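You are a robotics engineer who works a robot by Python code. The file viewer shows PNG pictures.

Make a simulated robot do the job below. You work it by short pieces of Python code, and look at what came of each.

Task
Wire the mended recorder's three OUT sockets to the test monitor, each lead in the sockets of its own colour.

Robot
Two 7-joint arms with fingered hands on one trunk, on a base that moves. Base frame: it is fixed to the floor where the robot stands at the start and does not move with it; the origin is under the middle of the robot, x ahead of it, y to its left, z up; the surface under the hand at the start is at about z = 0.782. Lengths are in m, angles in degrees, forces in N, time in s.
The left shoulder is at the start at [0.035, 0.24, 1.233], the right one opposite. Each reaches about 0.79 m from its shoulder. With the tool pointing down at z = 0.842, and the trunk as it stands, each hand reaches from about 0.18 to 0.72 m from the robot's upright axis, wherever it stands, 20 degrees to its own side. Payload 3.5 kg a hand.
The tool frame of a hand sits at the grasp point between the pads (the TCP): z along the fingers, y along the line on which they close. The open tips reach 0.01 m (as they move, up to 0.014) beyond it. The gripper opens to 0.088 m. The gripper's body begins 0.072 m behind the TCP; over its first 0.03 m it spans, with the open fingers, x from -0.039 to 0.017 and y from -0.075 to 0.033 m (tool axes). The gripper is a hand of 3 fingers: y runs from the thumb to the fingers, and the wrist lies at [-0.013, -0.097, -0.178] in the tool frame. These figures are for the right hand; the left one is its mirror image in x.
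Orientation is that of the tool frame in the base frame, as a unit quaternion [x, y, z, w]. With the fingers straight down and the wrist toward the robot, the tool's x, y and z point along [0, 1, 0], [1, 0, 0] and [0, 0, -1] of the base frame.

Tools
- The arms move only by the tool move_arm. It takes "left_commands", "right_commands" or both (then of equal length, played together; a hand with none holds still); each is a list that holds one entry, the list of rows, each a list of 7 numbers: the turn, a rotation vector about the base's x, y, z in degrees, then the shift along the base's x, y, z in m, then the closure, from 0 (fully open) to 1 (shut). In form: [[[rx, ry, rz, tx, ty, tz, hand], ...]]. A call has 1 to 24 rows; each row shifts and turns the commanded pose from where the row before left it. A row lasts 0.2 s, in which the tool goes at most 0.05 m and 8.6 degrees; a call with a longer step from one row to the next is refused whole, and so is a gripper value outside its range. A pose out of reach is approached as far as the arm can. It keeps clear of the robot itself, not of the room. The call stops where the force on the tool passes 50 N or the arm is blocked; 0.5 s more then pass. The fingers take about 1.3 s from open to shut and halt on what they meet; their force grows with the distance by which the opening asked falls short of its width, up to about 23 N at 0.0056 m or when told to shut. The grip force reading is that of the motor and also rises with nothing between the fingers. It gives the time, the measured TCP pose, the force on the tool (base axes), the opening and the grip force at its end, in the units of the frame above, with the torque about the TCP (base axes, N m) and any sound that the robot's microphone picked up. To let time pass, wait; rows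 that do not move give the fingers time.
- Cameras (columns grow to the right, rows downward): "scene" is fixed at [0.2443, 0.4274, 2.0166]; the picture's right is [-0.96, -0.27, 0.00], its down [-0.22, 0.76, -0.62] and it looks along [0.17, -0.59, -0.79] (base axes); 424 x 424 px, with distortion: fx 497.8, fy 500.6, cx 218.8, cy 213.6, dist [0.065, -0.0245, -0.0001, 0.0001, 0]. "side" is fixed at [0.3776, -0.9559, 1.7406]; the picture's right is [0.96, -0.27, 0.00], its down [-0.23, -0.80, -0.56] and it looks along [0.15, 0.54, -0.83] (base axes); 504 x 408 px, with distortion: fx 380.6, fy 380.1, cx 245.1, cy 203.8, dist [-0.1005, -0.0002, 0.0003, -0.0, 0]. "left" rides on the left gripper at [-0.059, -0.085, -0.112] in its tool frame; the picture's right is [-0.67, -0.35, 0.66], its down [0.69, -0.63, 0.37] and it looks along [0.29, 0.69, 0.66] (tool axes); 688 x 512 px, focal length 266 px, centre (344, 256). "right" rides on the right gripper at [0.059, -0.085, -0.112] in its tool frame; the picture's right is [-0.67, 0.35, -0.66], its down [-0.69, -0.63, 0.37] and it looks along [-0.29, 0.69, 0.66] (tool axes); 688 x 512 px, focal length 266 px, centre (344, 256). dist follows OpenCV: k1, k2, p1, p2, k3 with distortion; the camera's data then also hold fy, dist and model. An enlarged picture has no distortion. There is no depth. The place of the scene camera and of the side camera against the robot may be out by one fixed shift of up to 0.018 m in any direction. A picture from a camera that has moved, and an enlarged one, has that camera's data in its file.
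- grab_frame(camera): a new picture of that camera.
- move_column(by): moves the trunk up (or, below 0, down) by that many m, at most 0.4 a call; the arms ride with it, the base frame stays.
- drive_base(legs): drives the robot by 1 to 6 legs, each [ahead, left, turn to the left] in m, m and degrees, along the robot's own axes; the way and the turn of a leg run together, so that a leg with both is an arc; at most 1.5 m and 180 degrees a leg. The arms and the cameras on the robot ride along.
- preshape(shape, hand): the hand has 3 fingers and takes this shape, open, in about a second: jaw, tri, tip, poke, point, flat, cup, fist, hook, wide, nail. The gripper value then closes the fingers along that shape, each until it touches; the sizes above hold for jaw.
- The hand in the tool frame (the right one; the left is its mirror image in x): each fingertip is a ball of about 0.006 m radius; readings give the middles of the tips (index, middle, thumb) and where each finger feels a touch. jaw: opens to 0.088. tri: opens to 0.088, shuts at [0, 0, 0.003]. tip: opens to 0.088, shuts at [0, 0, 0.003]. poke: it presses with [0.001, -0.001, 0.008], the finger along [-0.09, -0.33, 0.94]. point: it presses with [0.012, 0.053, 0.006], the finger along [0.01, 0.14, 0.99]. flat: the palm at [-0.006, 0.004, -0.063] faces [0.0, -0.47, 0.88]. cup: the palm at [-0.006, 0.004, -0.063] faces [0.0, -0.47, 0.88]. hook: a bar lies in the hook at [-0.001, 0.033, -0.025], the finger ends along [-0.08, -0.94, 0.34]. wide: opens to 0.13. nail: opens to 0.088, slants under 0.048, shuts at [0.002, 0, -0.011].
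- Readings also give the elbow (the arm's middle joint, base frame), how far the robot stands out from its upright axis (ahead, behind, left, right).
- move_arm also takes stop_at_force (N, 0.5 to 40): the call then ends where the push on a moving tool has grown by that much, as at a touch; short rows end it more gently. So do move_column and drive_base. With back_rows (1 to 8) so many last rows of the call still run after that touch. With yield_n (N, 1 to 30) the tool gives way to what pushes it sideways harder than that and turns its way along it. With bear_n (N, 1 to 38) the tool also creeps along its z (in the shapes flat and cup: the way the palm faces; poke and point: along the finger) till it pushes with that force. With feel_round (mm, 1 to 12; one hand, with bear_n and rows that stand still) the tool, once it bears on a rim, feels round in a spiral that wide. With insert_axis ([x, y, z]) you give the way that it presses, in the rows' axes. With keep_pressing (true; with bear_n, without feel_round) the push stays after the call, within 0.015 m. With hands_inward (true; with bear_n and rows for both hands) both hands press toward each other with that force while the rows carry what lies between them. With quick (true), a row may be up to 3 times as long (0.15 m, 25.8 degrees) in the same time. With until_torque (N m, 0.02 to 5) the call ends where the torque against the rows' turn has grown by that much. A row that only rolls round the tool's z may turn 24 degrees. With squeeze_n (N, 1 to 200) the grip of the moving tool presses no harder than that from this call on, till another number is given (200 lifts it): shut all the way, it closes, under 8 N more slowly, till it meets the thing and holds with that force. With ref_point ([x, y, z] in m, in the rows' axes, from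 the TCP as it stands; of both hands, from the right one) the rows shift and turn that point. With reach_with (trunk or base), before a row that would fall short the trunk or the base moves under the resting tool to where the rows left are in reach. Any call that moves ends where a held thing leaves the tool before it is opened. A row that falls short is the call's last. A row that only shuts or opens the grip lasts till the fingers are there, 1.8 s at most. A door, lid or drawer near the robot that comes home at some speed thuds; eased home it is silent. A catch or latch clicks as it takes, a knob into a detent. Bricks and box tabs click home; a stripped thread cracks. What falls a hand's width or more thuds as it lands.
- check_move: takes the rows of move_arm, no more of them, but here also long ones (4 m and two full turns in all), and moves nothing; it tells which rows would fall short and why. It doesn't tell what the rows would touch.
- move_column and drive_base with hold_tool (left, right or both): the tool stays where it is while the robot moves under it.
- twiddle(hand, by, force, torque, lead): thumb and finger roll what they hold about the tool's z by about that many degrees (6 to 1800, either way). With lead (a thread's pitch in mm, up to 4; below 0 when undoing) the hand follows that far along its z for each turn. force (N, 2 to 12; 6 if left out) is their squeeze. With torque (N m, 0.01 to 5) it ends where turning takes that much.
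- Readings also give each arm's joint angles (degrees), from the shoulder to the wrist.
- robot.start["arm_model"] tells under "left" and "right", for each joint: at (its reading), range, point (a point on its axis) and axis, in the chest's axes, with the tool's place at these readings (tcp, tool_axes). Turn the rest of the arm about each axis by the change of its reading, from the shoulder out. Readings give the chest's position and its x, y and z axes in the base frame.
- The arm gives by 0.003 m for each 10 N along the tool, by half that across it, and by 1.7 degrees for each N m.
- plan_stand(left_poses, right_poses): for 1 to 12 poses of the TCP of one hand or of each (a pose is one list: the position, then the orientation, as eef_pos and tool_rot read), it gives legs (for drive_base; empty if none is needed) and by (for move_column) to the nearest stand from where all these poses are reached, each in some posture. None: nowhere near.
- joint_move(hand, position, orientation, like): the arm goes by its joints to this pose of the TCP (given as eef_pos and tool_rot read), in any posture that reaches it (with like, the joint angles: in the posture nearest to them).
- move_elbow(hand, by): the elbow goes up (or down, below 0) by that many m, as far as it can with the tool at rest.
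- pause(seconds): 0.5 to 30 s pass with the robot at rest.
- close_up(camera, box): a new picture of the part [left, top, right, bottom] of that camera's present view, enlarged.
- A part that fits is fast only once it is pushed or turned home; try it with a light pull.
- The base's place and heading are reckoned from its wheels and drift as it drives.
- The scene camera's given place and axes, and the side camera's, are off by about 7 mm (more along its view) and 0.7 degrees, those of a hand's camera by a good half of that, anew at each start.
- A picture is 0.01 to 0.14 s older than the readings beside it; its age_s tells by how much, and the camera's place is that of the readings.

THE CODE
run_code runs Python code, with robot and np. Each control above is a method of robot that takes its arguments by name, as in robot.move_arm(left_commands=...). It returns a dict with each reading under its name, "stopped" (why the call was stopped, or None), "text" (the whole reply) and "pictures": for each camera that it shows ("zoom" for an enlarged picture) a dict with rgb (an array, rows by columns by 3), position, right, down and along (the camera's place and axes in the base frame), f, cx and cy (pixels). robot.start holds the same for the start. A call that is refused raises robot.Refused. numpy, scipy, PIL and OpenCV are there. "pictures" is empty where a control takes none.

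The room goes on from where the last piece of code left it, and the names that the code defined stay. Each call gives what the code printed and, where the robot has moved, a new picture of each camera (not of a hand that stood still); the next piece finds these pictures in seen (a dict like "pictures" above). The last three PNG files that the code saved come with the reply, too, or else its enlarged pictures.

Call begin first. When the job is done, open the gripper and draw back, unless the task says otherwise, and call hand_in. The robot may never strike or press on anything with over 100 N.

Request:
begin()

```text
The code runs in /workdir/runs/start0.
clock: 0.0
left_eef_pos: [0.4543, 0.1112, 0.9545]
left_tool_rot: [0.707, 0.707, 0.0, -0.002]
left_wrist_force: [0.3, 0.0, -0.4]
left_moment: [-0.03, 0.03, 0.0]
left_width: 0.0877
left_grip_force: 0.1
left_shape: jaw
left_fingertips: [[-0.0052, 0.0485, 0.0017], [0.0088, 0.0499, 0.0031], [-0.0004, -0.0497, 0.0017]]
left_joint angles: [20.6, -6.5, -11.9, 117.2, 28.7, -122.0, 54.4]
left_elbow: [0.1404, 0.1924, 0.9517]
right_eef_pos: [0.3965, -0.3368, 0.9744]
right_tool_rot: [0.707, 0.707, 0.001, -0.001]
right_wrist_force: [-0.7, 0.3, -0.3]
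right_moment: [-0.02, 0.01, -0.02]
right_width: 0.0876
right_grip_force: 0.0
right_shape: jaw
right_fingertips: [[0.0053, 0.0495, 0.0013], [-0.0095, 0.0495, 0.0028], [-0.0004, -0.0496, 0.0013]]
right_joint angles: [5.5, 37.8, 8.2, 130.2, 71.5, -112.9, 56.3]
right_elbow: [0.0695, -0.4252, 0.9979]
trunk travel left (down, up): [-0.309, 0.146]
robot x, y, heading: [0.0029, -0.0002, -0.2]
stands out: [0.518, 0.23, 0.303, 0.502]
chest position: [-0.0116, -0.0003, 1.2332]
chest axes: [[0.9982, 0.0001, -0.0596], [0.0, 1.0, 0.0011], [0.0596, -0.0011, 0.9982]]
at 0 s; pictures: scene, right, left, side
```

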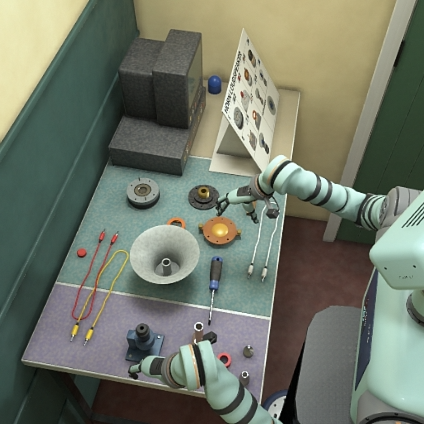

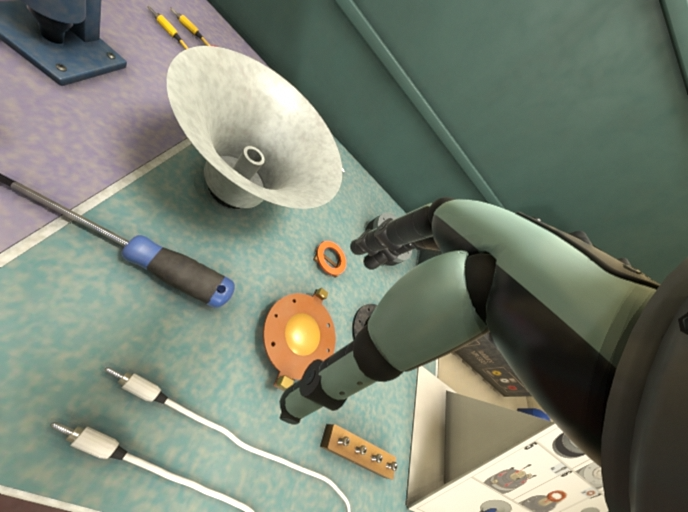

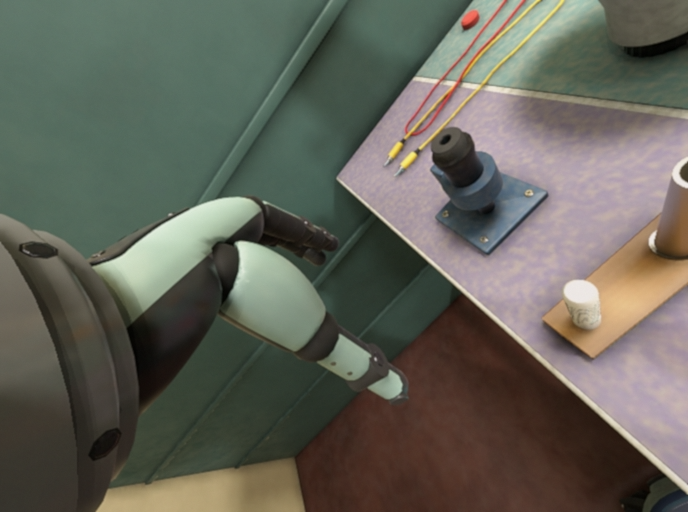

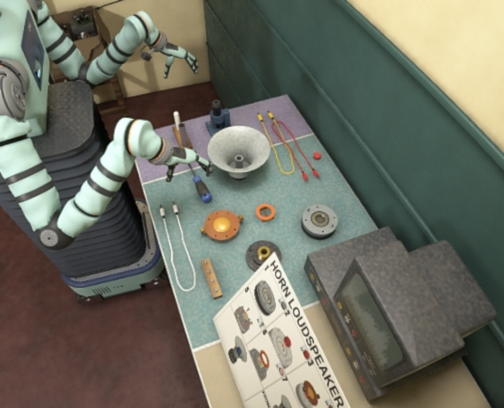

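```python
import numpy as np
from PIL import Image
print(robot.start.keys())
for k,v in robot.start['pictures'].items():
    print(k,{a:b for a,b in v.items() if a!='rgb'})
print(robot.start['arm_model'])
r=robot.close_up(camera='side',box=[290,220,440,400])
r=robot.close_up(camera='scene',box=[90,20,230,180])
r=robot.close_up(camera='right',box=[430,310,560,430])
```

```text
dict_keys(['stopped', 'text', 'clock', 'left_eef_pos', 'left_tool_rot', 'left_wrist_force', 'left_moment', 'left_width', 'left_grip_force', 'left_shape', 'left_fingertips', 'left_joint angles', 'left_elbow', 'right_eef_pos', 'right_tool_rot', 'right_wrist_force', 'right_moment', 'right_width', 'right_grip_force', 'right_shape', 'right_fingertips', 'right_joint angles', 'right_elbow', 'trunk travel left (down, up)', 'robot x, y, heading', 'stands out', 'chest position', 'chest axes', 'pictures', 'arm_model'])
scene {'position': array([0.2443, 0.4274, 2.0166]), 'right': array([-0.9615, -0.2747,  0.    ]), 'down': array([-0.2165,  0.7577, -0.6156]), 'along': array([ 0.1691, -0.592 , -0.788 ]), 'f': 497.8, 'cx': 218.8, 'cy': 213.6, 'fy': 500.6, 'dist': array([ 0.065 , -0.0245, -0.0001,  0.0001,  0.    ]), 'model': 'radial', 'age_s': 0.098}
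right {'position': array([ 0.3118, -0.2765,  1.0874]), 'right': array([ 0.3501, -0.6703,  0.6543]), 'down': array([-0.6295, -0.6857, -0.3656]), 'along': array([ 0.6936, -0.2838, -0.662 ]), 'f': 266.5, 'cx': 344.0, 'cy': 256.0, 'age_s': 0.09}
left {'position': array([0.369 , 0.0508, 1.0658]), 'right': array([-0.3483, -0.6706, -0.6549]), 'down': array([-0.6318,  0.6841, -0.3644]), 'along': array([ 0.6925,  0.2868, -0.662 ]), 'f': 266.5, 'cx': 344.0, 'cy': 256.0, 'age_s': 0.101}
side {'position': array([ 0.3776, -0.9559,  1.7406]), 'right': array([ 0.9623, -0.2719,  0.    ]), 'down': array([-0.2255, -0.798 , -0.5589]), 'along': array([ 0.152 ,  0.5378, -0.8293]), 'f': 380.6, 'cx': 245.1, 'cy': 203.8, 'fy': 380.1, 'dist': array([-0.1005, -0.0002,  0.0003, -0.    ,  0.    ]), 'model': 'radial', 'age_s': 0.083}
{'left': {'at': [20.57, -6.47, -11.87, 117.23, 28.75, -121.98, 54.4], 'range': [[-66.0, 170.0], [-23.0, 147.0], [-147.0, 147.0], [2.0, 144.0], [-164.0, 164.0], [-164.0, 164.0], [-172.0, 172.0]], 'point': [[0.038, 0.1744, 0.0009], [0.045, 0.2414, 0.0021], [0.0743, 0.2295, -0.0826], [0.168, 0.1931, -0.2701], [0.2466, 0.1665, -0.222], [0.3711, 0.1256, -0.0784], [0.4068, 0.1255, -0.1203]], 'axis': [[0.0004, -0.9557, -0.2945], [0.9357, -0.1035, 0.3373], [-0.3233, 0.131, 0.9372], [-0.3307, -0.9436, 0.0178], [-0.6404, 0.2106, -0.7386], [-0.8601, -0.5046, -0.0753], [-0.6484, 0.0003, 0.7613]], 'slides': [False, False, False, False, False, False, False], 'tcp': [0.4784, 0.1128, -0.2501], 'tool_axes': [[-0.0005, 1.0, -0.0009], [0.9982, 0.0005, 0.0596], [0.0596, -0.0008, -0.9982]]}, 'right': {'at': [5.45, 37.82, 8.19, 130.19, 71.46, -112.91, 56.32], 'range': [[-66.0, 170.0], [-23.0, 147.0], [-147.0, 147.0], [2.0, 144.0], [-164.0, 164.0], [-164.0, 164.0], [-172.0, 172.0]], 'point':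 [[0.038, -0.1717, 0.0013], [0.0399, -0.239, 0.0015], [0.0481, -0.2944, -0.0695], [0.0954, -0.426, -0.2298], [0.1788, -0.4109, -0.185], [0.3131, -0.3466, -0.06], [0.3487, -0.3466, -0.1018]], 'axis': [[-0.0005, -0.955, 0.2966], [-0.9953, -0.0281, -0.0923], [0.0901, -0.6128, -0.7851], [-0.176, -0.7857, 0.5931], [0.6907, 0.3307, 0.6431], [0.8728, -0.4802, 0.0872], [0.6486, -0.0009, -0.7611]], 'slides': [False, False, False, False, False, False, False], 'tcp': [0.4204, -0.3341, -0.2317], 'tool_axes': [[0.0001, 1.0, -0.001], [0.9982, -0.0001, 0.06], [0.06, -0.001, -0.9982]]}}
at 0 s; pictures: 002_zoom.png, 003_zoom.png, 004_zoom.png
```

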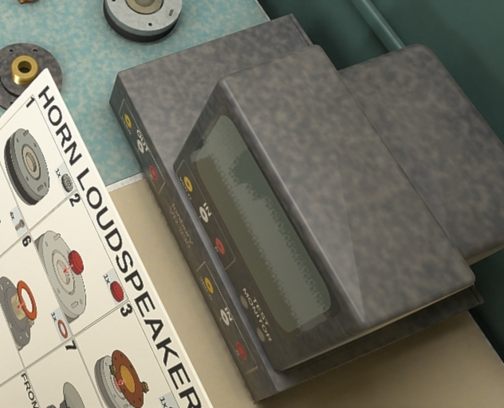

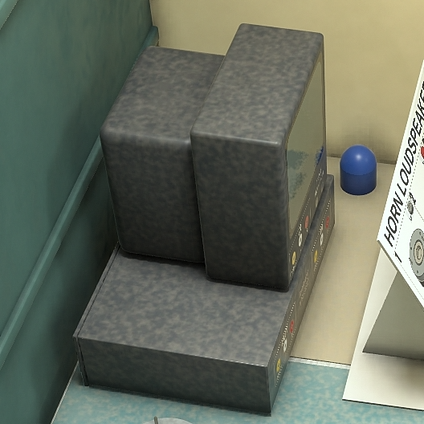

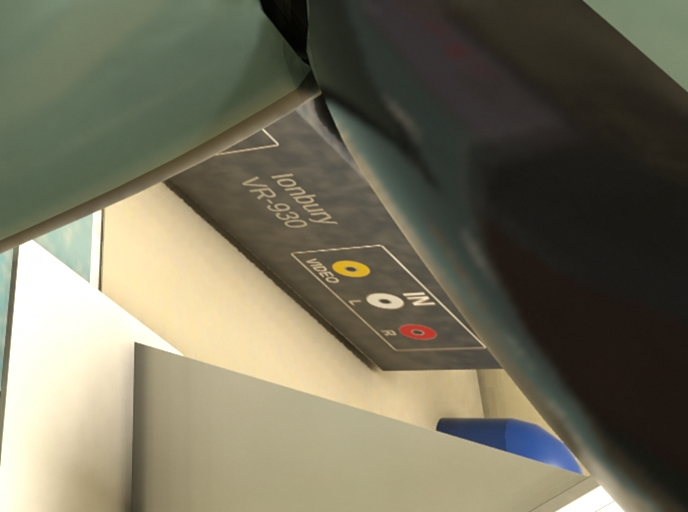

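```python
import cv2
from scipy.spatial.transform import Rotation as Rot
np.set_printoptions(precision=4,suppress=True)
def ray(p,u,v):
    f=p['f']; fy=p.get('fy',f)
    if 'dist' in p and p['dist'] is not None and np.any(np.array(p['dist'])!=0):
        K=np.array([[f,0,p['cx']],[0,fy,p['cy']],[0,0,1]],float)
        x,y=cv2.undistortPoints(np.array([[[u,v]]],float),K,np.array(p['dist'],float))[0,0]
    else:
        x=(u-p['cx'])/f; y=(v-p['cy'])/fy
    d=np.array(p['along'])+x*np.array(p['right'])+y*np.array(p['down'])
    return np.array(p['position'],float),d/np.linalg.norm(d)
def onz(p,u,v,z=0.782):
    o,d=ray(p,u,v); return o+d*(z-o[2])/d[2]
def onplane(p,u,v,p0,n):
    o,d=ray(p,u,v); n=np.array(n); return o+d*(np.array(p0)-o)@n/(d@n)
def onplane(p,u,v,p0,n):
    o,d=ray(p,u,v); n=np.array(n,float); return o+d*(((np.array(p0)-o)@n)/(d@n))
def tri(obs):
    A=np.zeros((3,3));b=np.zeros(3);rs=[]
    for p,u,v in obs:
        o,d=ray(p,u,v);M=np.eye(3)-np.outer(d,d);A+=M;b+=M@o;rs.append((o,M))
    X=np.linalg.solve(A,b)
    return X,np.array([np.linalg.norm(M@(X-o)) for o,M in rs])
def proj(p,X):
    d=np.array(X,float)-p['position']
    x=d@p['right']/(d@p['along']);y=d@p['down']/(d@p['along'])
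    if 'dist' in p and p['dist'] is not None:
        k=p['dist'];r2=x*x+y*y;s=1+k[0]*r2+k[1]*r2*r2;x*=s;y*=s
    return np.array([p['cx']+p['f']*x,p['cy']+p.get('fy',p['f'])*y])
P0=robot.start['pictures']
zs={}
zs['a']=robot.close_up(camera='scene',box=[50,215,170,355])['pictures']['zoom']
zs['b']=robot.close_up(camera='side',box=[235,100,335,190])['pictures']['zoom']
zs['c']=robot.close_up(camera='side',box=[140,190,260,310])['pictures']['zoom']
for k,v in zs.items(): print(k,{a:b for a,b in v.items() if a!='rgb'},v['rgb'].shape)
for n,(u,v) in dict(tl=(22,362),tr=(299,91),nr=(261,400),rec_bl=(110,163),rec_br=(181,176),card1=(209,170),card2=(268,178),card3=(226,110),blue=(214,90)).items():
    print(n,onz(P0['scene'],u,v))
```

```text
a {'position': array([0.2443, 0.4274, 2.0166]), 'right': array([-0.9615, -0.2747,  0.    ]), 'down': array([-0.2165,  0.7577, -0.6156]), 'along': array([ 0.1691, -0.592 , -0.788 ]), 'f': 1524.2, 'cx': 542.8, 'cy': -4.4, 'age_s': 0.098} (424, 424, 3)
b {'position': array([ 0.3776, -0.9559,  1.7406]), 'right': array([ 0.9623, -0.2719,  0.    ]), 'down': array([-0.2255, -0.798 , -0.5589]), 'along': array([ 0.152 ,  0.5378, -0.8293]), 'f': 1697.7, 'cx': 71.3, 'cy': 469.8, 'age_s': 0.083} (408, 504, 3)
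c {'position': array([ 0.3776, -0.9559,  1.7406]), 'right': array([ 0.9623, -0.2719,  0.    ]), 'down': array([-0.2255, -0.798 , -0.5589]), 'along': array([ 0.152 ,  0.5378, -0.8293]), 'f': 1274.8, 'cx': 405.7, 'cy': 46.5, 'age_s': 0.083} (408, 504, 3)
tl [0.8574 0.0915 0.782 ]
tr [ 0.3754 -1.1604  0.782 ]
nr [0.2545 0.0195 0.782 ]
rec_bl [ 0.925  -0.6073  0.782 ]
rec_br [ 0.6742 -0.6178  0.782 ]
card1 [ 0.5921 -0.6696  0.782 ]
card2 [ 0.3928 -0.6889  0.782 ]
card3 [ 0.6177 -0.9779  0.782 ]
blue [ 0.6934 -1.077   0.782 ]
at 0 s; pictures: 005_zoom.png, 006_zoom.png, 007_zoom.png
```

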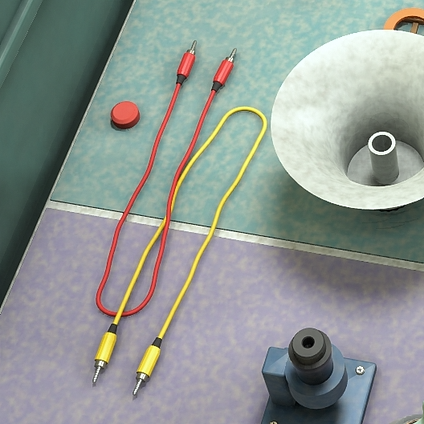

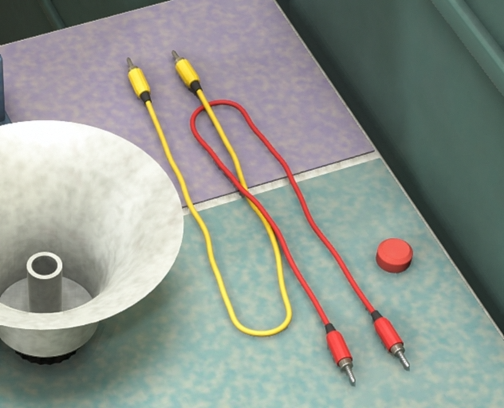

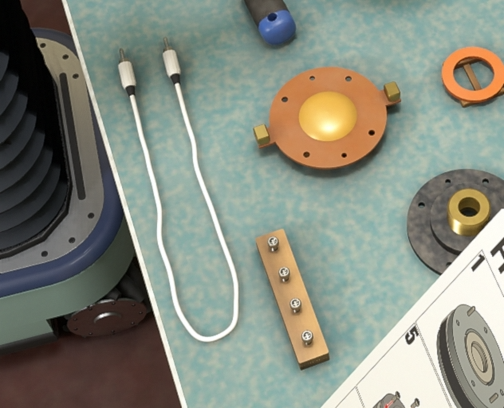

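```python
zs['d']=robot.close_up(camera='scene',box=[62,270,112,330])['pictures']['zoom']
zs['e']=robot.close_up(camera='side',box=[255,110,315,165])['pictures']['zoom']
zs['f']=robot.close_up(camera='side',box=[300,255,390,385])['pictures']['zoom']
a,b,c=zs['a'],zs['b'],zs['c']
for n,o in dict(r1=[(a,186,66),(b,389,335)],r2=[(a,224,71),(b,339,347)],y1=[(a,106,347),(b,186,72)],y2=[(a,150,360),(b,138,81)],cap=[(a,125,112),(b,394,251)]).items():
    print(n,*tri(o),onz(*o[0],0.788),onz(*o[1],0.788))
print('w',onz(c,126,75,.788),onz(c,171,63,.788),onz(c,208,340,.784))
print(onz(P0['scene'],251,271,.788),onz(P0['scene'],264,272,.788))
print(onz(P0['right'],143,387,.788),onz(P0['right'],96,443,.788))
```

```text
r1 [ 0.803  -0.2996  0.8084] [0.0089 0.0089] [ 0.8224 -0.314   0.788 ] [ 0.8024 -0.2881  0.788 ]
r2 [ 0.764  -0.3025  0.8117] [0.0088 0.0088] [ 0.7839 -0.3188  0.788 ] [ 0.7641 -0.2886  0.788 ]
y1 [ 0.7468 -0.0109  0.81  ] [0.0089 0.0089] [ 0.7658 -0.0199  0.788 ] [0.7457 0.0077 0.788 ]
y2 [ 0.7067 -0.0106  0.8099] [0.0082 0.0082] [ 0.724  -0.0194  0.788 ] [0.7056 0.0083 0.788 ]
cap [ 0.8335 -0.2316  0.8135] [0.0093 0.0093] [ 0.8566 -0.2477  0.788 ] [ 0.8355 -0.215   0.788 ]
w [ 0.305 -0.3    0.788] [ 0.3456 -0.2982  0.788 ] [ 0.3285 -0.5602  0.784 ]
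[ 0.3619 -0.321   0.788 ] [ 0.3253 -0.3281  0.788 ]
[ 0.3387 -0.3024  0.788 ] [ 0.2973 -0.3042  0.788 ]
at 0 s; pictures: 008_zoom.png, 009_zoom.png, 010_zoom.png
```

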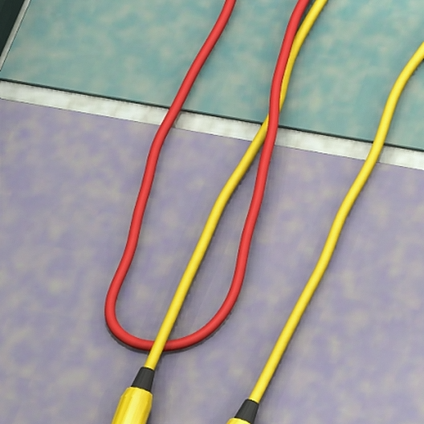

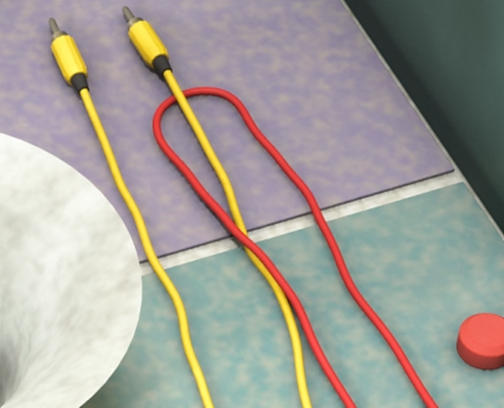

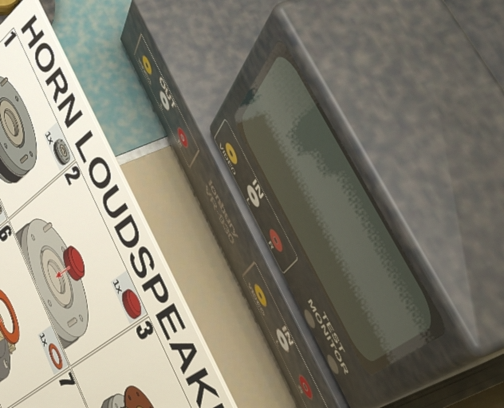

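```python
def save(p,name,scale=1):
    im=Image.fromarray(np.asarray(p['rgb']).astype(np.uint8))
    if scale!=1: im=im.resize((int(im.width*scale),int(im.height*scale)),Image.BICUBIC)
    im.save(name)
save(P0['scene'],'s1.png',2.5); save(P0['side'],'s2.png',2.5)
```

```text
at 0 s; pictures: s1.png, s2.png
```

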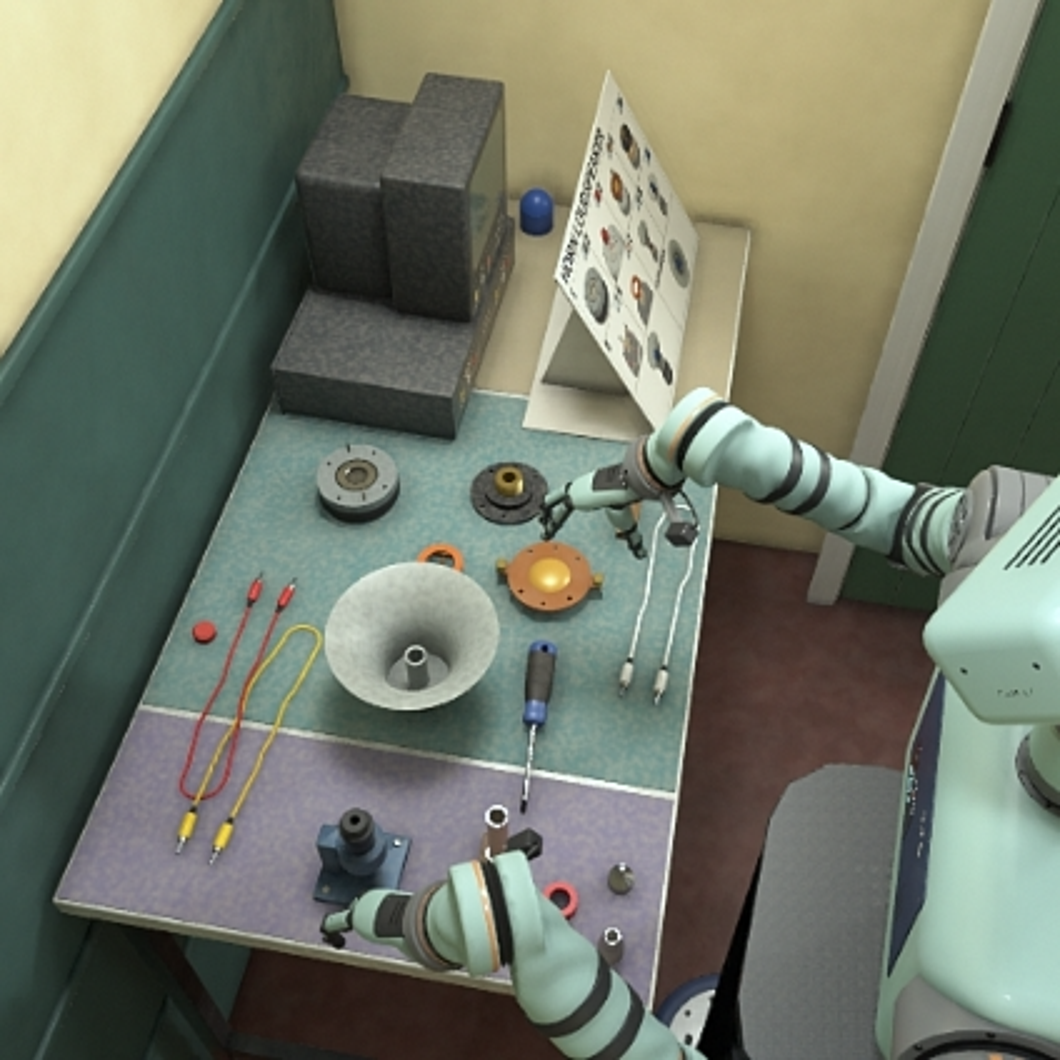

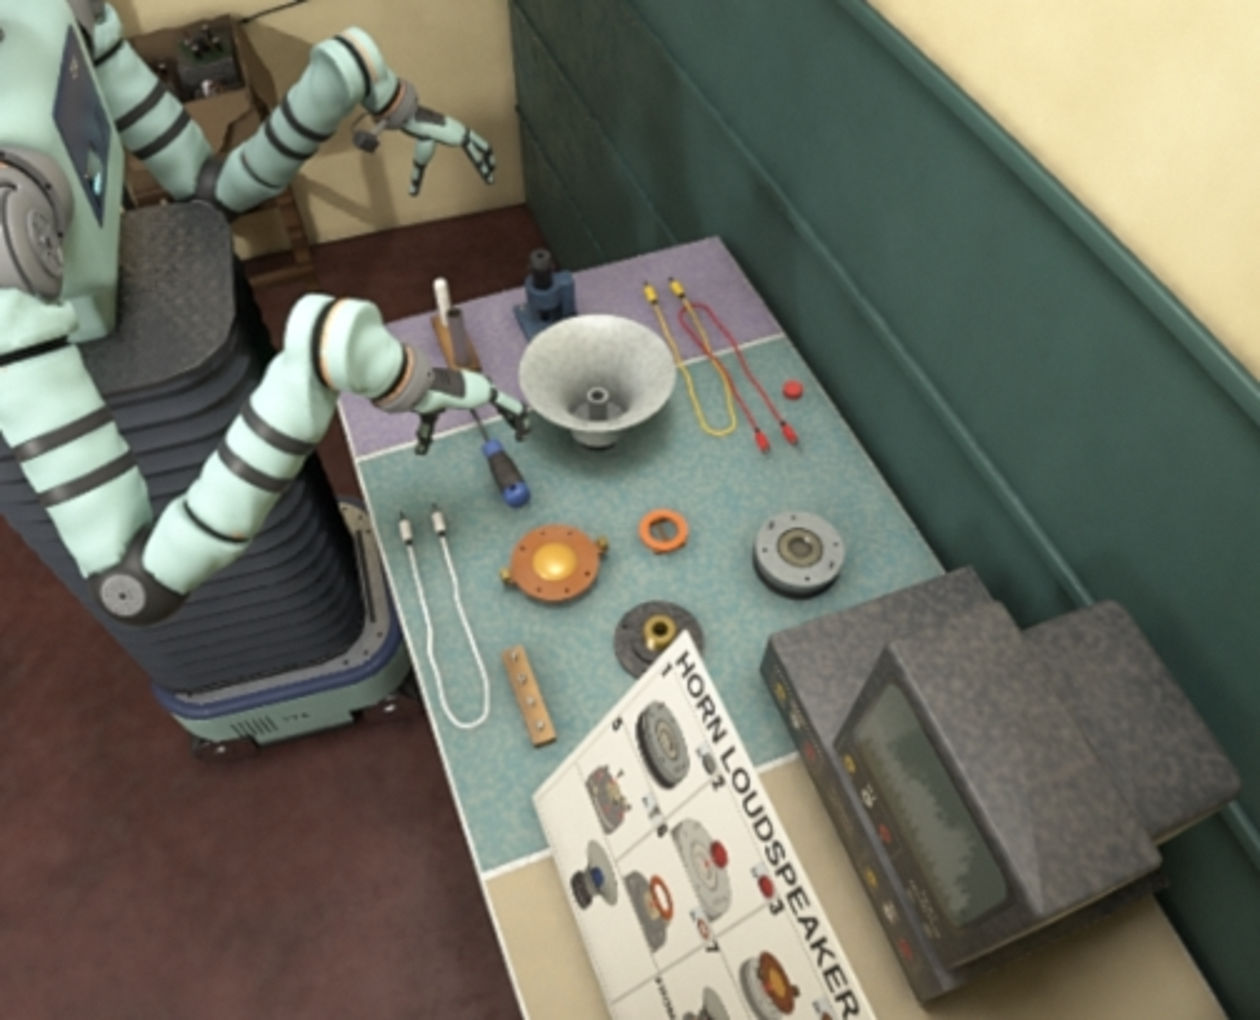

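```python
from scipy.optimize import least_squares
def adj(p,x):
    q=dict(p);R=Rot.from_rotvec(x[3:6]).as_matrix()
    q['position']=p['position']+x[:3]
    for k in('right','down','along'): q[k]=R@p[k]
    return q
S,D,Rr,L=P0['scene'],P0['side'],P0['right'],P0['left']
def u25(u,v): return (u/2.5-0.3,v/2.5-0.3)
# (z known or None, obs)
pts=[(0.788,[('s',a,186,66),('d',b,389,335)]),(0.788,[('s',a,224,71),('d',b,339,347)]),
(0.788,[('s',a,106,347),('d',b,186,72),('l',L,396,150),('r',Rr,188,24)]),(0.788,[('s',a,150,360),('d',b,138,81),('l',L,408,161),('r',Rr,166,25)]),
(0.788,[('s',S,*u25(626,676)),('d',c,171,63),('r',Rr,143,387)]),(0.788,[('s',S,*u25(661,684)),('d',c,126,75),('r',Rr,96,443)]),
(None,[('s',a,381,143),('d',b,44,265),('r',Rr,253,156)]),
(None,[('s',a,308,343),('d',D,*u25(541,256)),('l',L,446,137)]),
(0.782,[('s',S,*u25(56,899)),('d',D,*u25(719,238)),('l',L,337,178)]),
(None,[('s',S,*u25(556,279)),('d',D,*u25(686,630))]),
(None,[('s',S,*u25(509,476)),('d',D,*u25(660,627))]),
(None,[('s',S,*u25(356,474)),('d',D,*u25(800,546))]),
(None,[('s',S,*u25(457,401)),('d',D,*u25(771,636))]),
(None,[('s',S,*u25(273,366)),('d',D,*u25(973,568))]),
(None,[('s',S,*u25(468,187)),('d',D,*u25(891,644))]),
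(None,[('s',S,*u25(503,82)),('d',D,*u25(1040,920))]),
]
idx=dict(s=0,d=1,l=2,r=3)
X0=np.array([tri([o[1:] for o in ob])[0] for z,ob in pts])
def res(x):
    r=[]
    for k,i in idx.items():
        s=0.012 if i<2 else 0.003; t=np.radians(0.7 if i<2 else 0.4)
        r+=list(x[6*i:6*i+3]/s)+list(x[6*i+3:6*i+6]/t)
    for j,(z,ob) in enumerate(pts):
        X=x[24+3*j:27+3*j]
        if z: r.append((X[2]-z)/0.002)
        for k,p,u,v in ob:
            q=adj(p,x[6*idx[k]:6*idx[k]+6])
            r+=list((proj(q,X)-[u,v])/p['f']/0.002)
    return np.array(r)
sol=least_squares(res,np.r_[np.zeros(24),X0.ravel()],loss='soft_l1')
print(sol.x[:24].reshape(4,6),sol.cost)
print(sol.x[24:].reshape(-1,3))
CS,CD=sol.x[:6],sol.x[6:12]
S2,D2=adj(S,CS),adj(D,CD)
for n,(u,v) in dict(tr=(749,229),nr=(654,1000),rec_bl=(280,411),rec_br=(454,436),rec_far=(514,268),card1=(523,428),card2=(668,445),blue=(536,226),blk=(508,493),mag=(358,492)).items():
    print(n,onz(S2,*u25(u,v)))
print('card',onz(D2,*u25(535,797)))
f2=adj(zs['f'],CD)
for n,(u,v) in dict(oy=(147,66),ow=(165,101),orr=(182,138),my=(232,154),mw=(254,197),mr=(277,241),iy=(261,295),iw=(283,340),ir=(306,388)).items():
    print(n,onplane(f2,u,v,[0.655,0,0],[1,0,0]))
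```

```text
[[-0.0073  0.0076  0.0073  0.0088  0.0149  0.0035]
 [-0.0004 -0.0045 -0.0028  0.0014  0.0006  0.0058]
 [-0.0022  0.0005 -0.0021  0.0023  0.0002 -0.0012]
 [ 0.0031 -0.0007 -0.0018 -0.003   0.0003 -0.0121]] 10.575307315738401
[[ 0.7965 -0.2897  0.7878]
 [ 0.7577 -0.2924  0.7886]
 [ 0.7382  0.0025  0.79  ]
 [ 0.6989  0.0043  0.7886]
 [ 0.3413 -0.3041  0.7883]
 [ 0.3001 -0.3054  0.7881]
 [ 0.562  -0.2194  0.8579]
 [ 0.5428 -0.0062  0.9064]
 [ 0.8352  0.1063  0.7799]
 [ 0.5259 -0.64    1.0495]
 [ 0.5495 -0.5229  0.8215]
 [ 0.7325 -0.4685  0.8239]
 [ 0.645  -0.5851  0.867 ]
 [ 0.8829 -0.5709  0.8716]
 [ 0.6604 -0.7144  1.0946]
 [ 0.6757 -0.9273  1.0936]]
tr [ 0.353  -1.1294  0.782 ]
nr [0.2297 0.0359 0.782 ]
rec_bl [ 0.8892 -0.5739  0.782 ]
rec_br [ 0.6512 -0.5994  0.782 ]
rec_far [ 0.6723 -0.9404  0.782 ]
card1 [ 0.5674 -0.6396  0.782 ]
card2 [ 0.3743 -0.6661  0.782 ]
blue [ 0.6681 -1.0417  0.782 ]
blk [ 0.5535 -0.5271  0.782 ]
mag [ 0.7381 -0.4733  0.782 ]
card [ 0.3779 -0.6556  0.782 ]
oy [ 0.655  -0.6217  0.798 ]
ow [ 0.655  -0.66    0.8092]
orr [ 0.655  -0.696   0.8148]
my [ 0.655  -0.7468  0.9179]
mw [ 0.655  -0.7821  0.9254]
mr [ 0.655  -0.8163  0.9335]
iy [ 0.655  -0.8347  0.8518]
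iw [ 0.655  -0.8687  0.8596]
ir [ 0.655  -0.9026  0.8664]
at 0 s; pictures: none, as the robot has not moved
```

```python
ST=dict(robot.start)
GR={'left':0.0,'right':0.0}
def upd(r):
    for k,v in r.items():
        if k not in('pictures',): ST[k]=v
    return r
def pos(h): return np.array(ST[h+'_eef_pos'],float)
def rot(h): return Rot.from_quat(ST[h+'_tool_rot']).as_matrix()
def brief(h=None):
    for k in ([h] if h else ['left','right']):
        print(k,'pos',pos(k),'F',ST[k+'_wrist_force'],'w',ST[k+'_width'],'gf',ST[k+'_grip_force'],'q',ST[k+'_joint angles'],'el',ST[k+'_elbow'])
    if ST.get('stopped'): print('STOPPED',ST['stopped'])
def mkrows(h,p=None,R=None,g=None,step=0.04,astep=7.5,n=None,p0=None,R0=None):
    p0=pos(h) if p0 is None else p0; R0=rot(h) if R0 is None else R0
    dp=np.zeros(3) if p is None else np.array(p,float)-p0
    rv=np.zeros(3) if R is None else np.degrees(Rot.from_matrix(R@R0.T).as_rotvec())
    if n is None: n=int(max(1,np.ceil(np.linalg.norm(dp)/step),np.ceil(np.linalg.norm(rv)/astep)))
    g=GR[h] if g is None else g
    return [[*map(float,rv/n),*map(float,dp/n),float(g)] for _ in range(n)]
def run(h,rows,**kw):
    r=None
    for i in range(0,len(rows),24):
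        r=upd(robot.move_arm(**{h+'_commands':[rows[i:i+24]]},**kw))
        GR[h]=rows[min(i+23,len(rows)-1)][6]
        if r['stopped']: print('stopped:',r['stopped']);break
    return r
def goto(h,p=None,R=None,g=None,step=0.04,astep=7.5,n=None,**kw):
    r=run(h,mkrows(h,p,R,g,step,astep,n),**kw)
    e=0 if p is None else np.linalg.norm(pos(h)-p)
    ea=0 if R is None else np.degrees(Rot.from_matrix(R@rot(h).T).magnitude())
    if e>0.004 or ea>1.5: print('  goto err %.4f m %.1f deg'%(e,ea))
    return r
def chk(h,p=None,R=None):
    r=robot.check_move(**{h+'_commands':[mkrows(h,p,R,n=12)]}); print(r['text']); return r
Rz=lambda d:Rot.from_euler('z',d,degrees=True).as_matrix()
Ry=lambda d:Rot.from_euler('y',d,degrees=True).as_matrix()
Rx=lambda d:Rot.from_euler('x',d,degrees=True).as_matrix()
RD=np.array([[0,1,0],[1,0,0],[0,0,-1]],float).T
def cam(h):
    r=robot.grab_frame(camera=h); p=r['pictures'][h]; p['tcp']=pos(h); p['R']=rot(h); return p
r=goto('right',[0.45,-0.42,1.0],Rz(-30)@RD)
print(r['text'])
```

```text
clock: 2.1
left_eef_pos: [0.4541, 0.1109, 0.9541]
left_tool_rot: [0.707, 0.707, 0.0, -0.002]
left_wrist_force: [0.1, 0.7, 0.4]
left_moment: [-0.01, 0.02, -0.01]
left_width: 0.0877
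left_grip_force: 0.1
left_shape: jaw
left_fingertips: [[-0.0052, 0.0485, 0.0017], [0.0088, 0.0499, 0.0031], [-0.0004, -0.0497, 0.0017]]
left_joint angles: [20.5, -6.5, -12.0, 117.2, 28.7, -122.0, 54.4]
left_elbow: [0.1404, 0.1924, 0.9517]
right_eef_pos: [0.4474, -0.4175, 1.0012]
right_tool_rot: [0.866, 0.501, -0.002, 0.001]
right_wrist_force: [0.6, -0.1, 0.2]
right_moment: [0.03, 0.01, 0.0]
right_width: 0.0877
right_grip_force: 0.1
right_shape: jaw
right_fingertips: [[0.0053, 0.0495, 0.0013], [-0.0095, 0.0495, 0.0028], [-0.0004, -0.0496, 0.0013]]
right_joint angles: [16.7, 39.3, 10.2, 117.2, 65.5, -126.2, 80.1]
right_elbow: [0.1276, -0.4311, 1.0178]
right joints allow a turn about the tool's z of: [140.0, -150.0]
trunk travel left (down, up): [-0.309, 0.146]
robot x, y, heading: [0.0029, -0.0002, -0.2]
stands out: [0.517, 0.23, 0.303, 0.502]
chest position: [-0.0112, -0.0005, 1.2334]
chest axes: [[0.9982, 0.0001, -0.0597], [0.0, 1.0, 0.0012], [0.0597, -0.0012, 0.9982]]
at 2 s; pictures: scene, right, side
```

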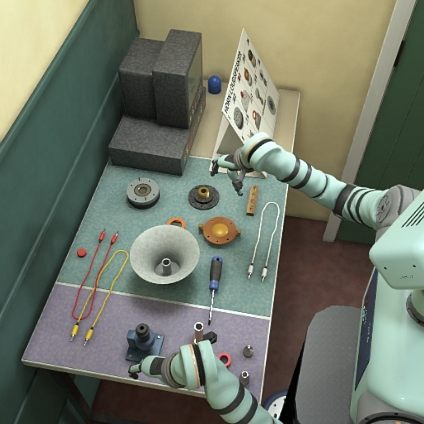

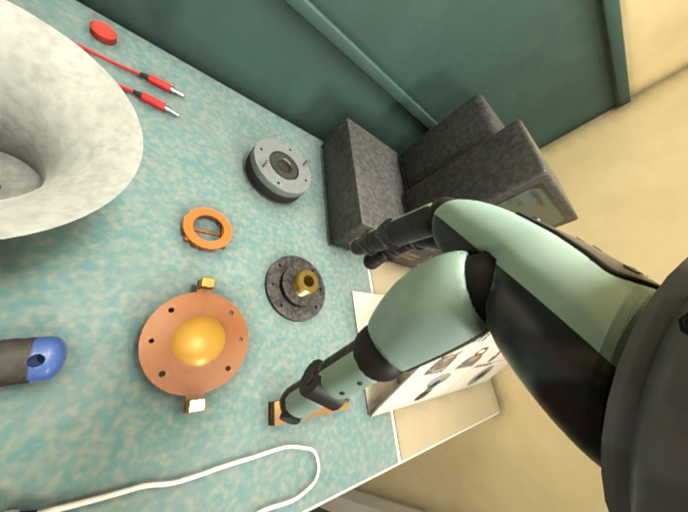

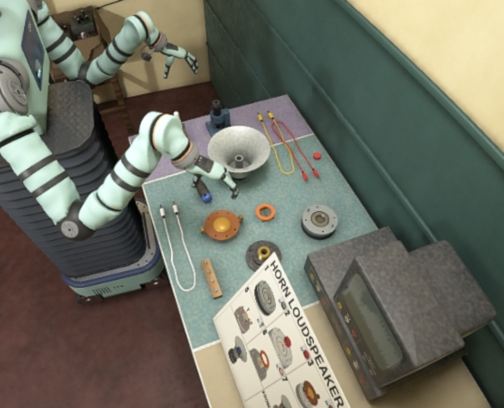

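```python
V={}
V['r0']=dict(P0['right']);V['r0']['tcp']=np.array(robot.start['right_eef_pos']);V['r0']['R']=Rot.from_quat(robot.start['right_tool_rot']).as_matrix()
V['r1']=cam('right')
r=goto('right',[0.50,-0.52,0.97],Rz(-75)@RD)
brief('right')
V['r2']=cam('right')
save(V['r2'],'a.png',2)
```

```text
right pos [ 0.5019 -0.5201  0.9684] F [-0.2, -0.2, -0.3] w 0.0877 gf 0.0 q [31.4, 35.8, 9.7, 84.8, 41.7, -128.4, 105.6] el [0.201, -0.4043, 1.0384]
at 4 s; pictures: scene, right, side, a.png
```

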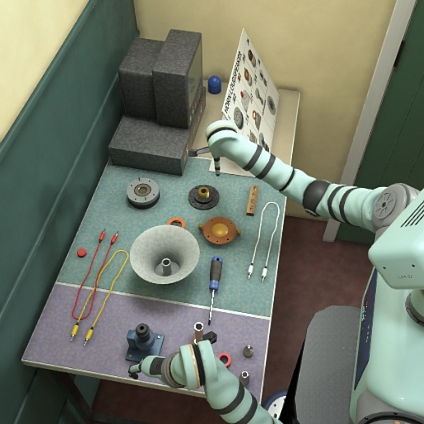

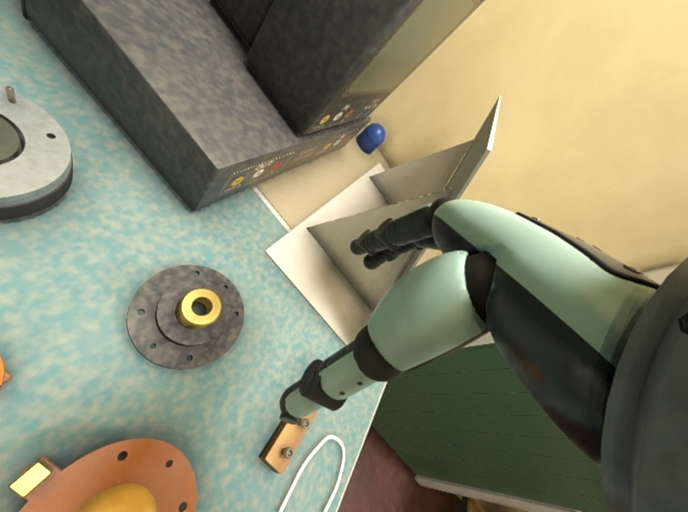

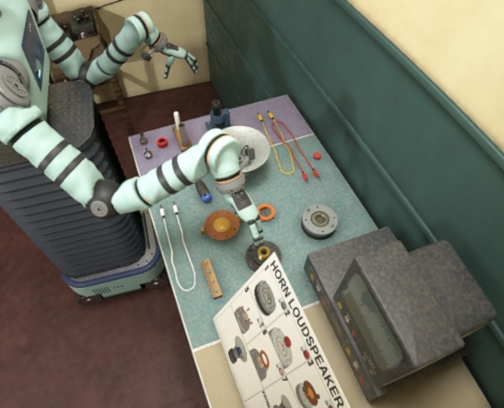

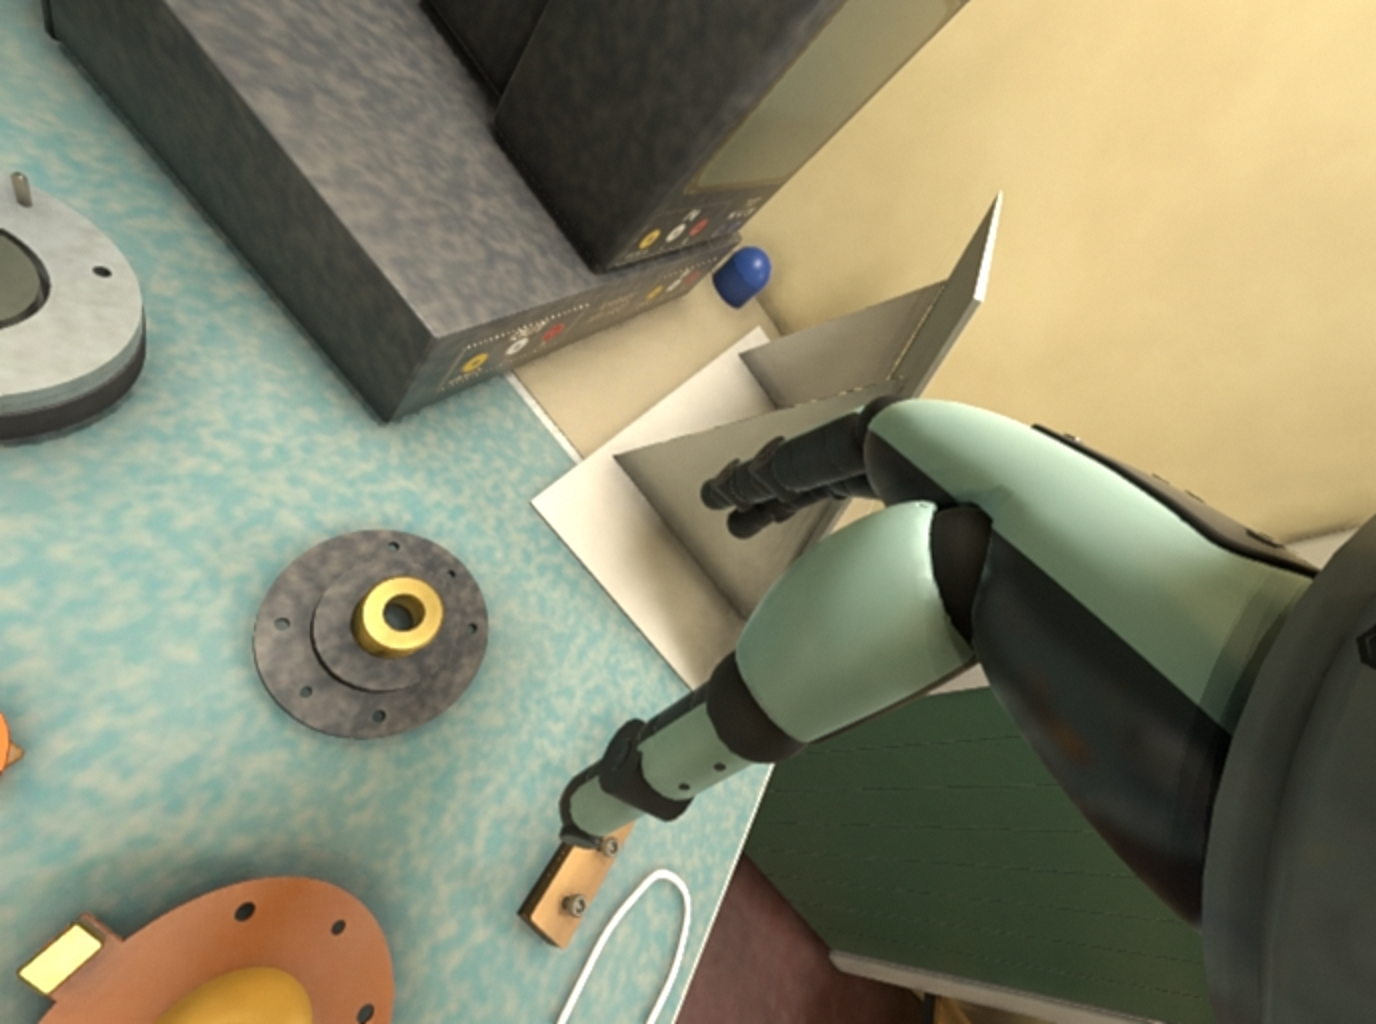

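```python
def zoom(c,box):
    p=robot.close_up(camera=c,box=[int(x) for x in box])['pictures']['zoom']
    if c in('left','right'): p['tcp']=pos(c);p['R']=rot(c)
    return p
V['r2a']=zoom('right',[190,130,310,220])
V['r2b']=zoom('right',[285,80,395,162])
r=goto('right',[0.47,-0.53,0.89],Rz(-68)@RD)
brief('right')
V['r3']=cam('right')
save(V['r2a'],'a.png');save(V['r2b'],'b.png');save(V['r3'],'c.png',2)
```

```text
right pos [ 0.4695 -0.5281  0.8912] F [-0.1, -0.8, -0.1] w 0.0877 gf 0.1 q [18.6, 39.4, 4.5, 87.4, 39.4, -108.7, 98.8] el [0.1379, -0.4255, 1.0171]
at 5 s; pictures: scene, right, side, a.png, b.png, c.png
```

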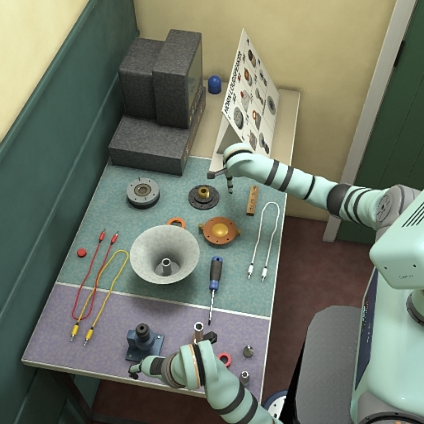

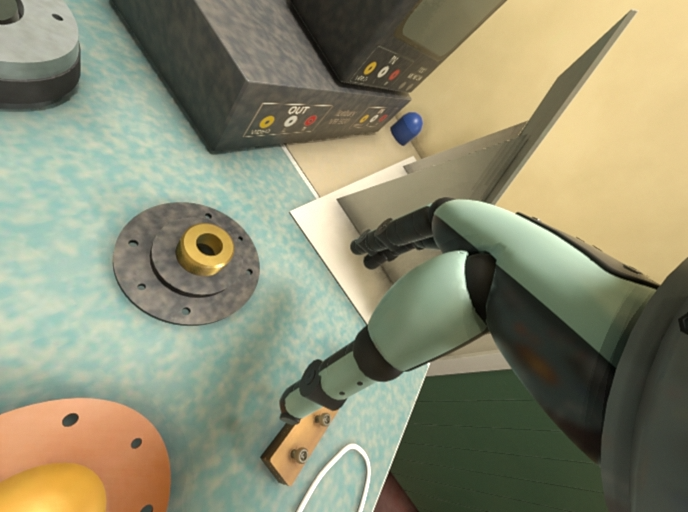

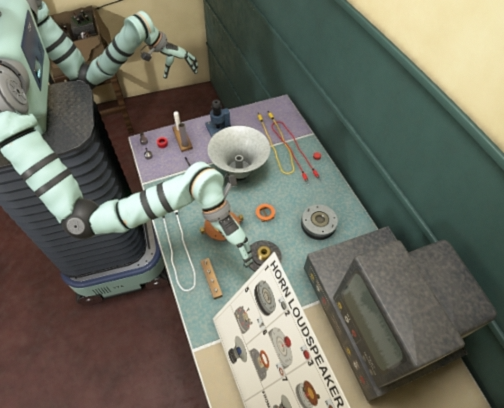

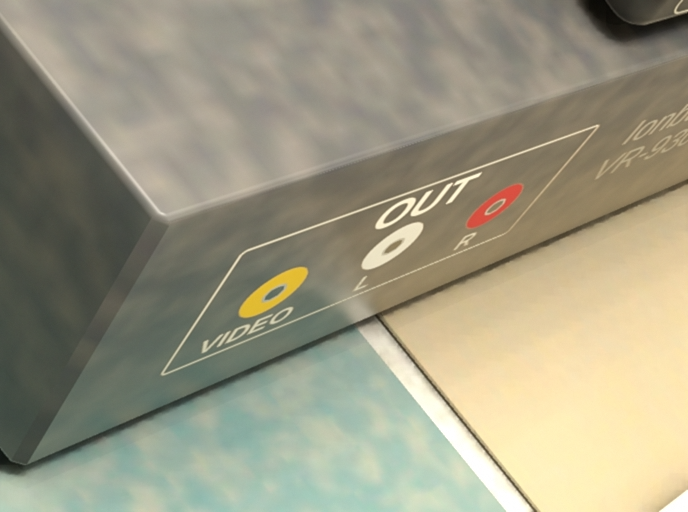

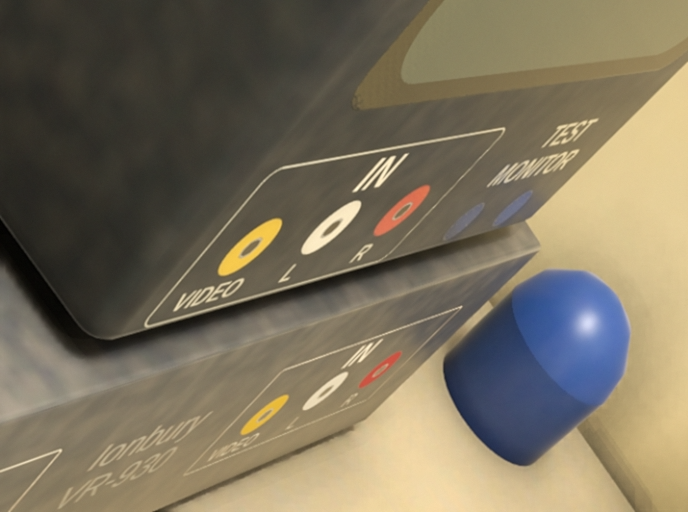

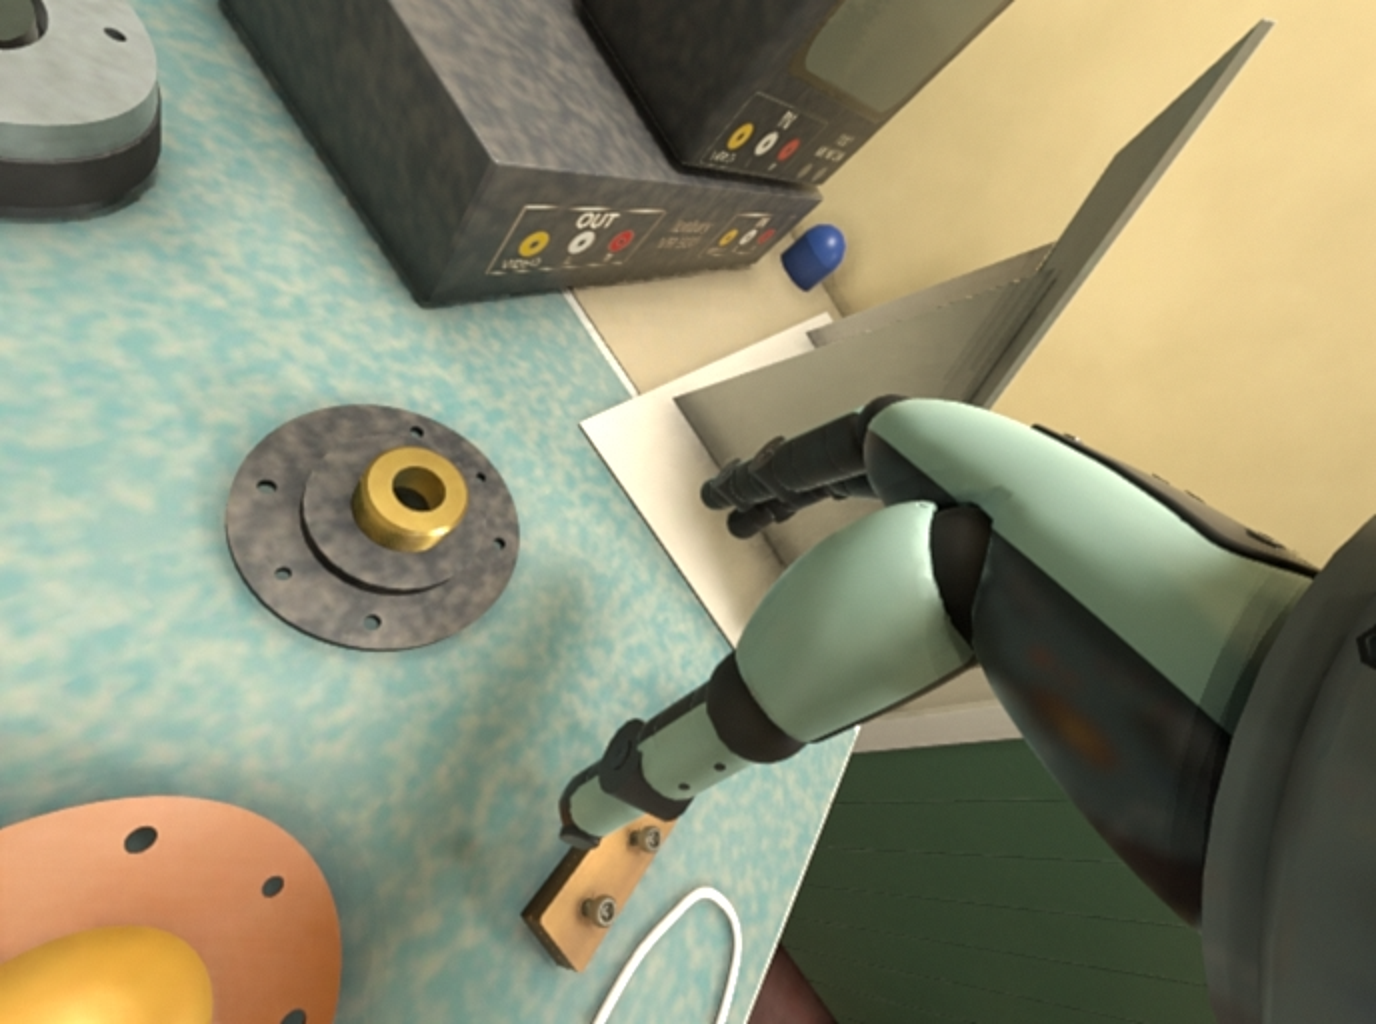

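```python
for i in range(3):
    upd(robot.pause(seconds=0.5)); print(pos('right'),ST['right_tool_rot'])
V['r3']=cam('right'); print(V['r3']['position'])
V['r3a']=zoom('right',[230,80,340,162])
V['r3b']=zoom('right',[335,40,445,122])
save(V['r3a'],'a.png');save(V['r3b'],'b.png')
```

```text
[ 0.4695 -0.5282  0.8914] [0.982, 0.191, 0.003, 0.0]
[ 0.4694 -0.5284  0.8913] [0.982, 0.191, 0.003, 0.0]
[ 0.4694 -0.5284  0.8914] [0.982, 0.191, 0.003, 0.0]
[ 0.4927 -0.427   1.0036]
at 6 s; pictures: scene, side, a.png, b.png
```

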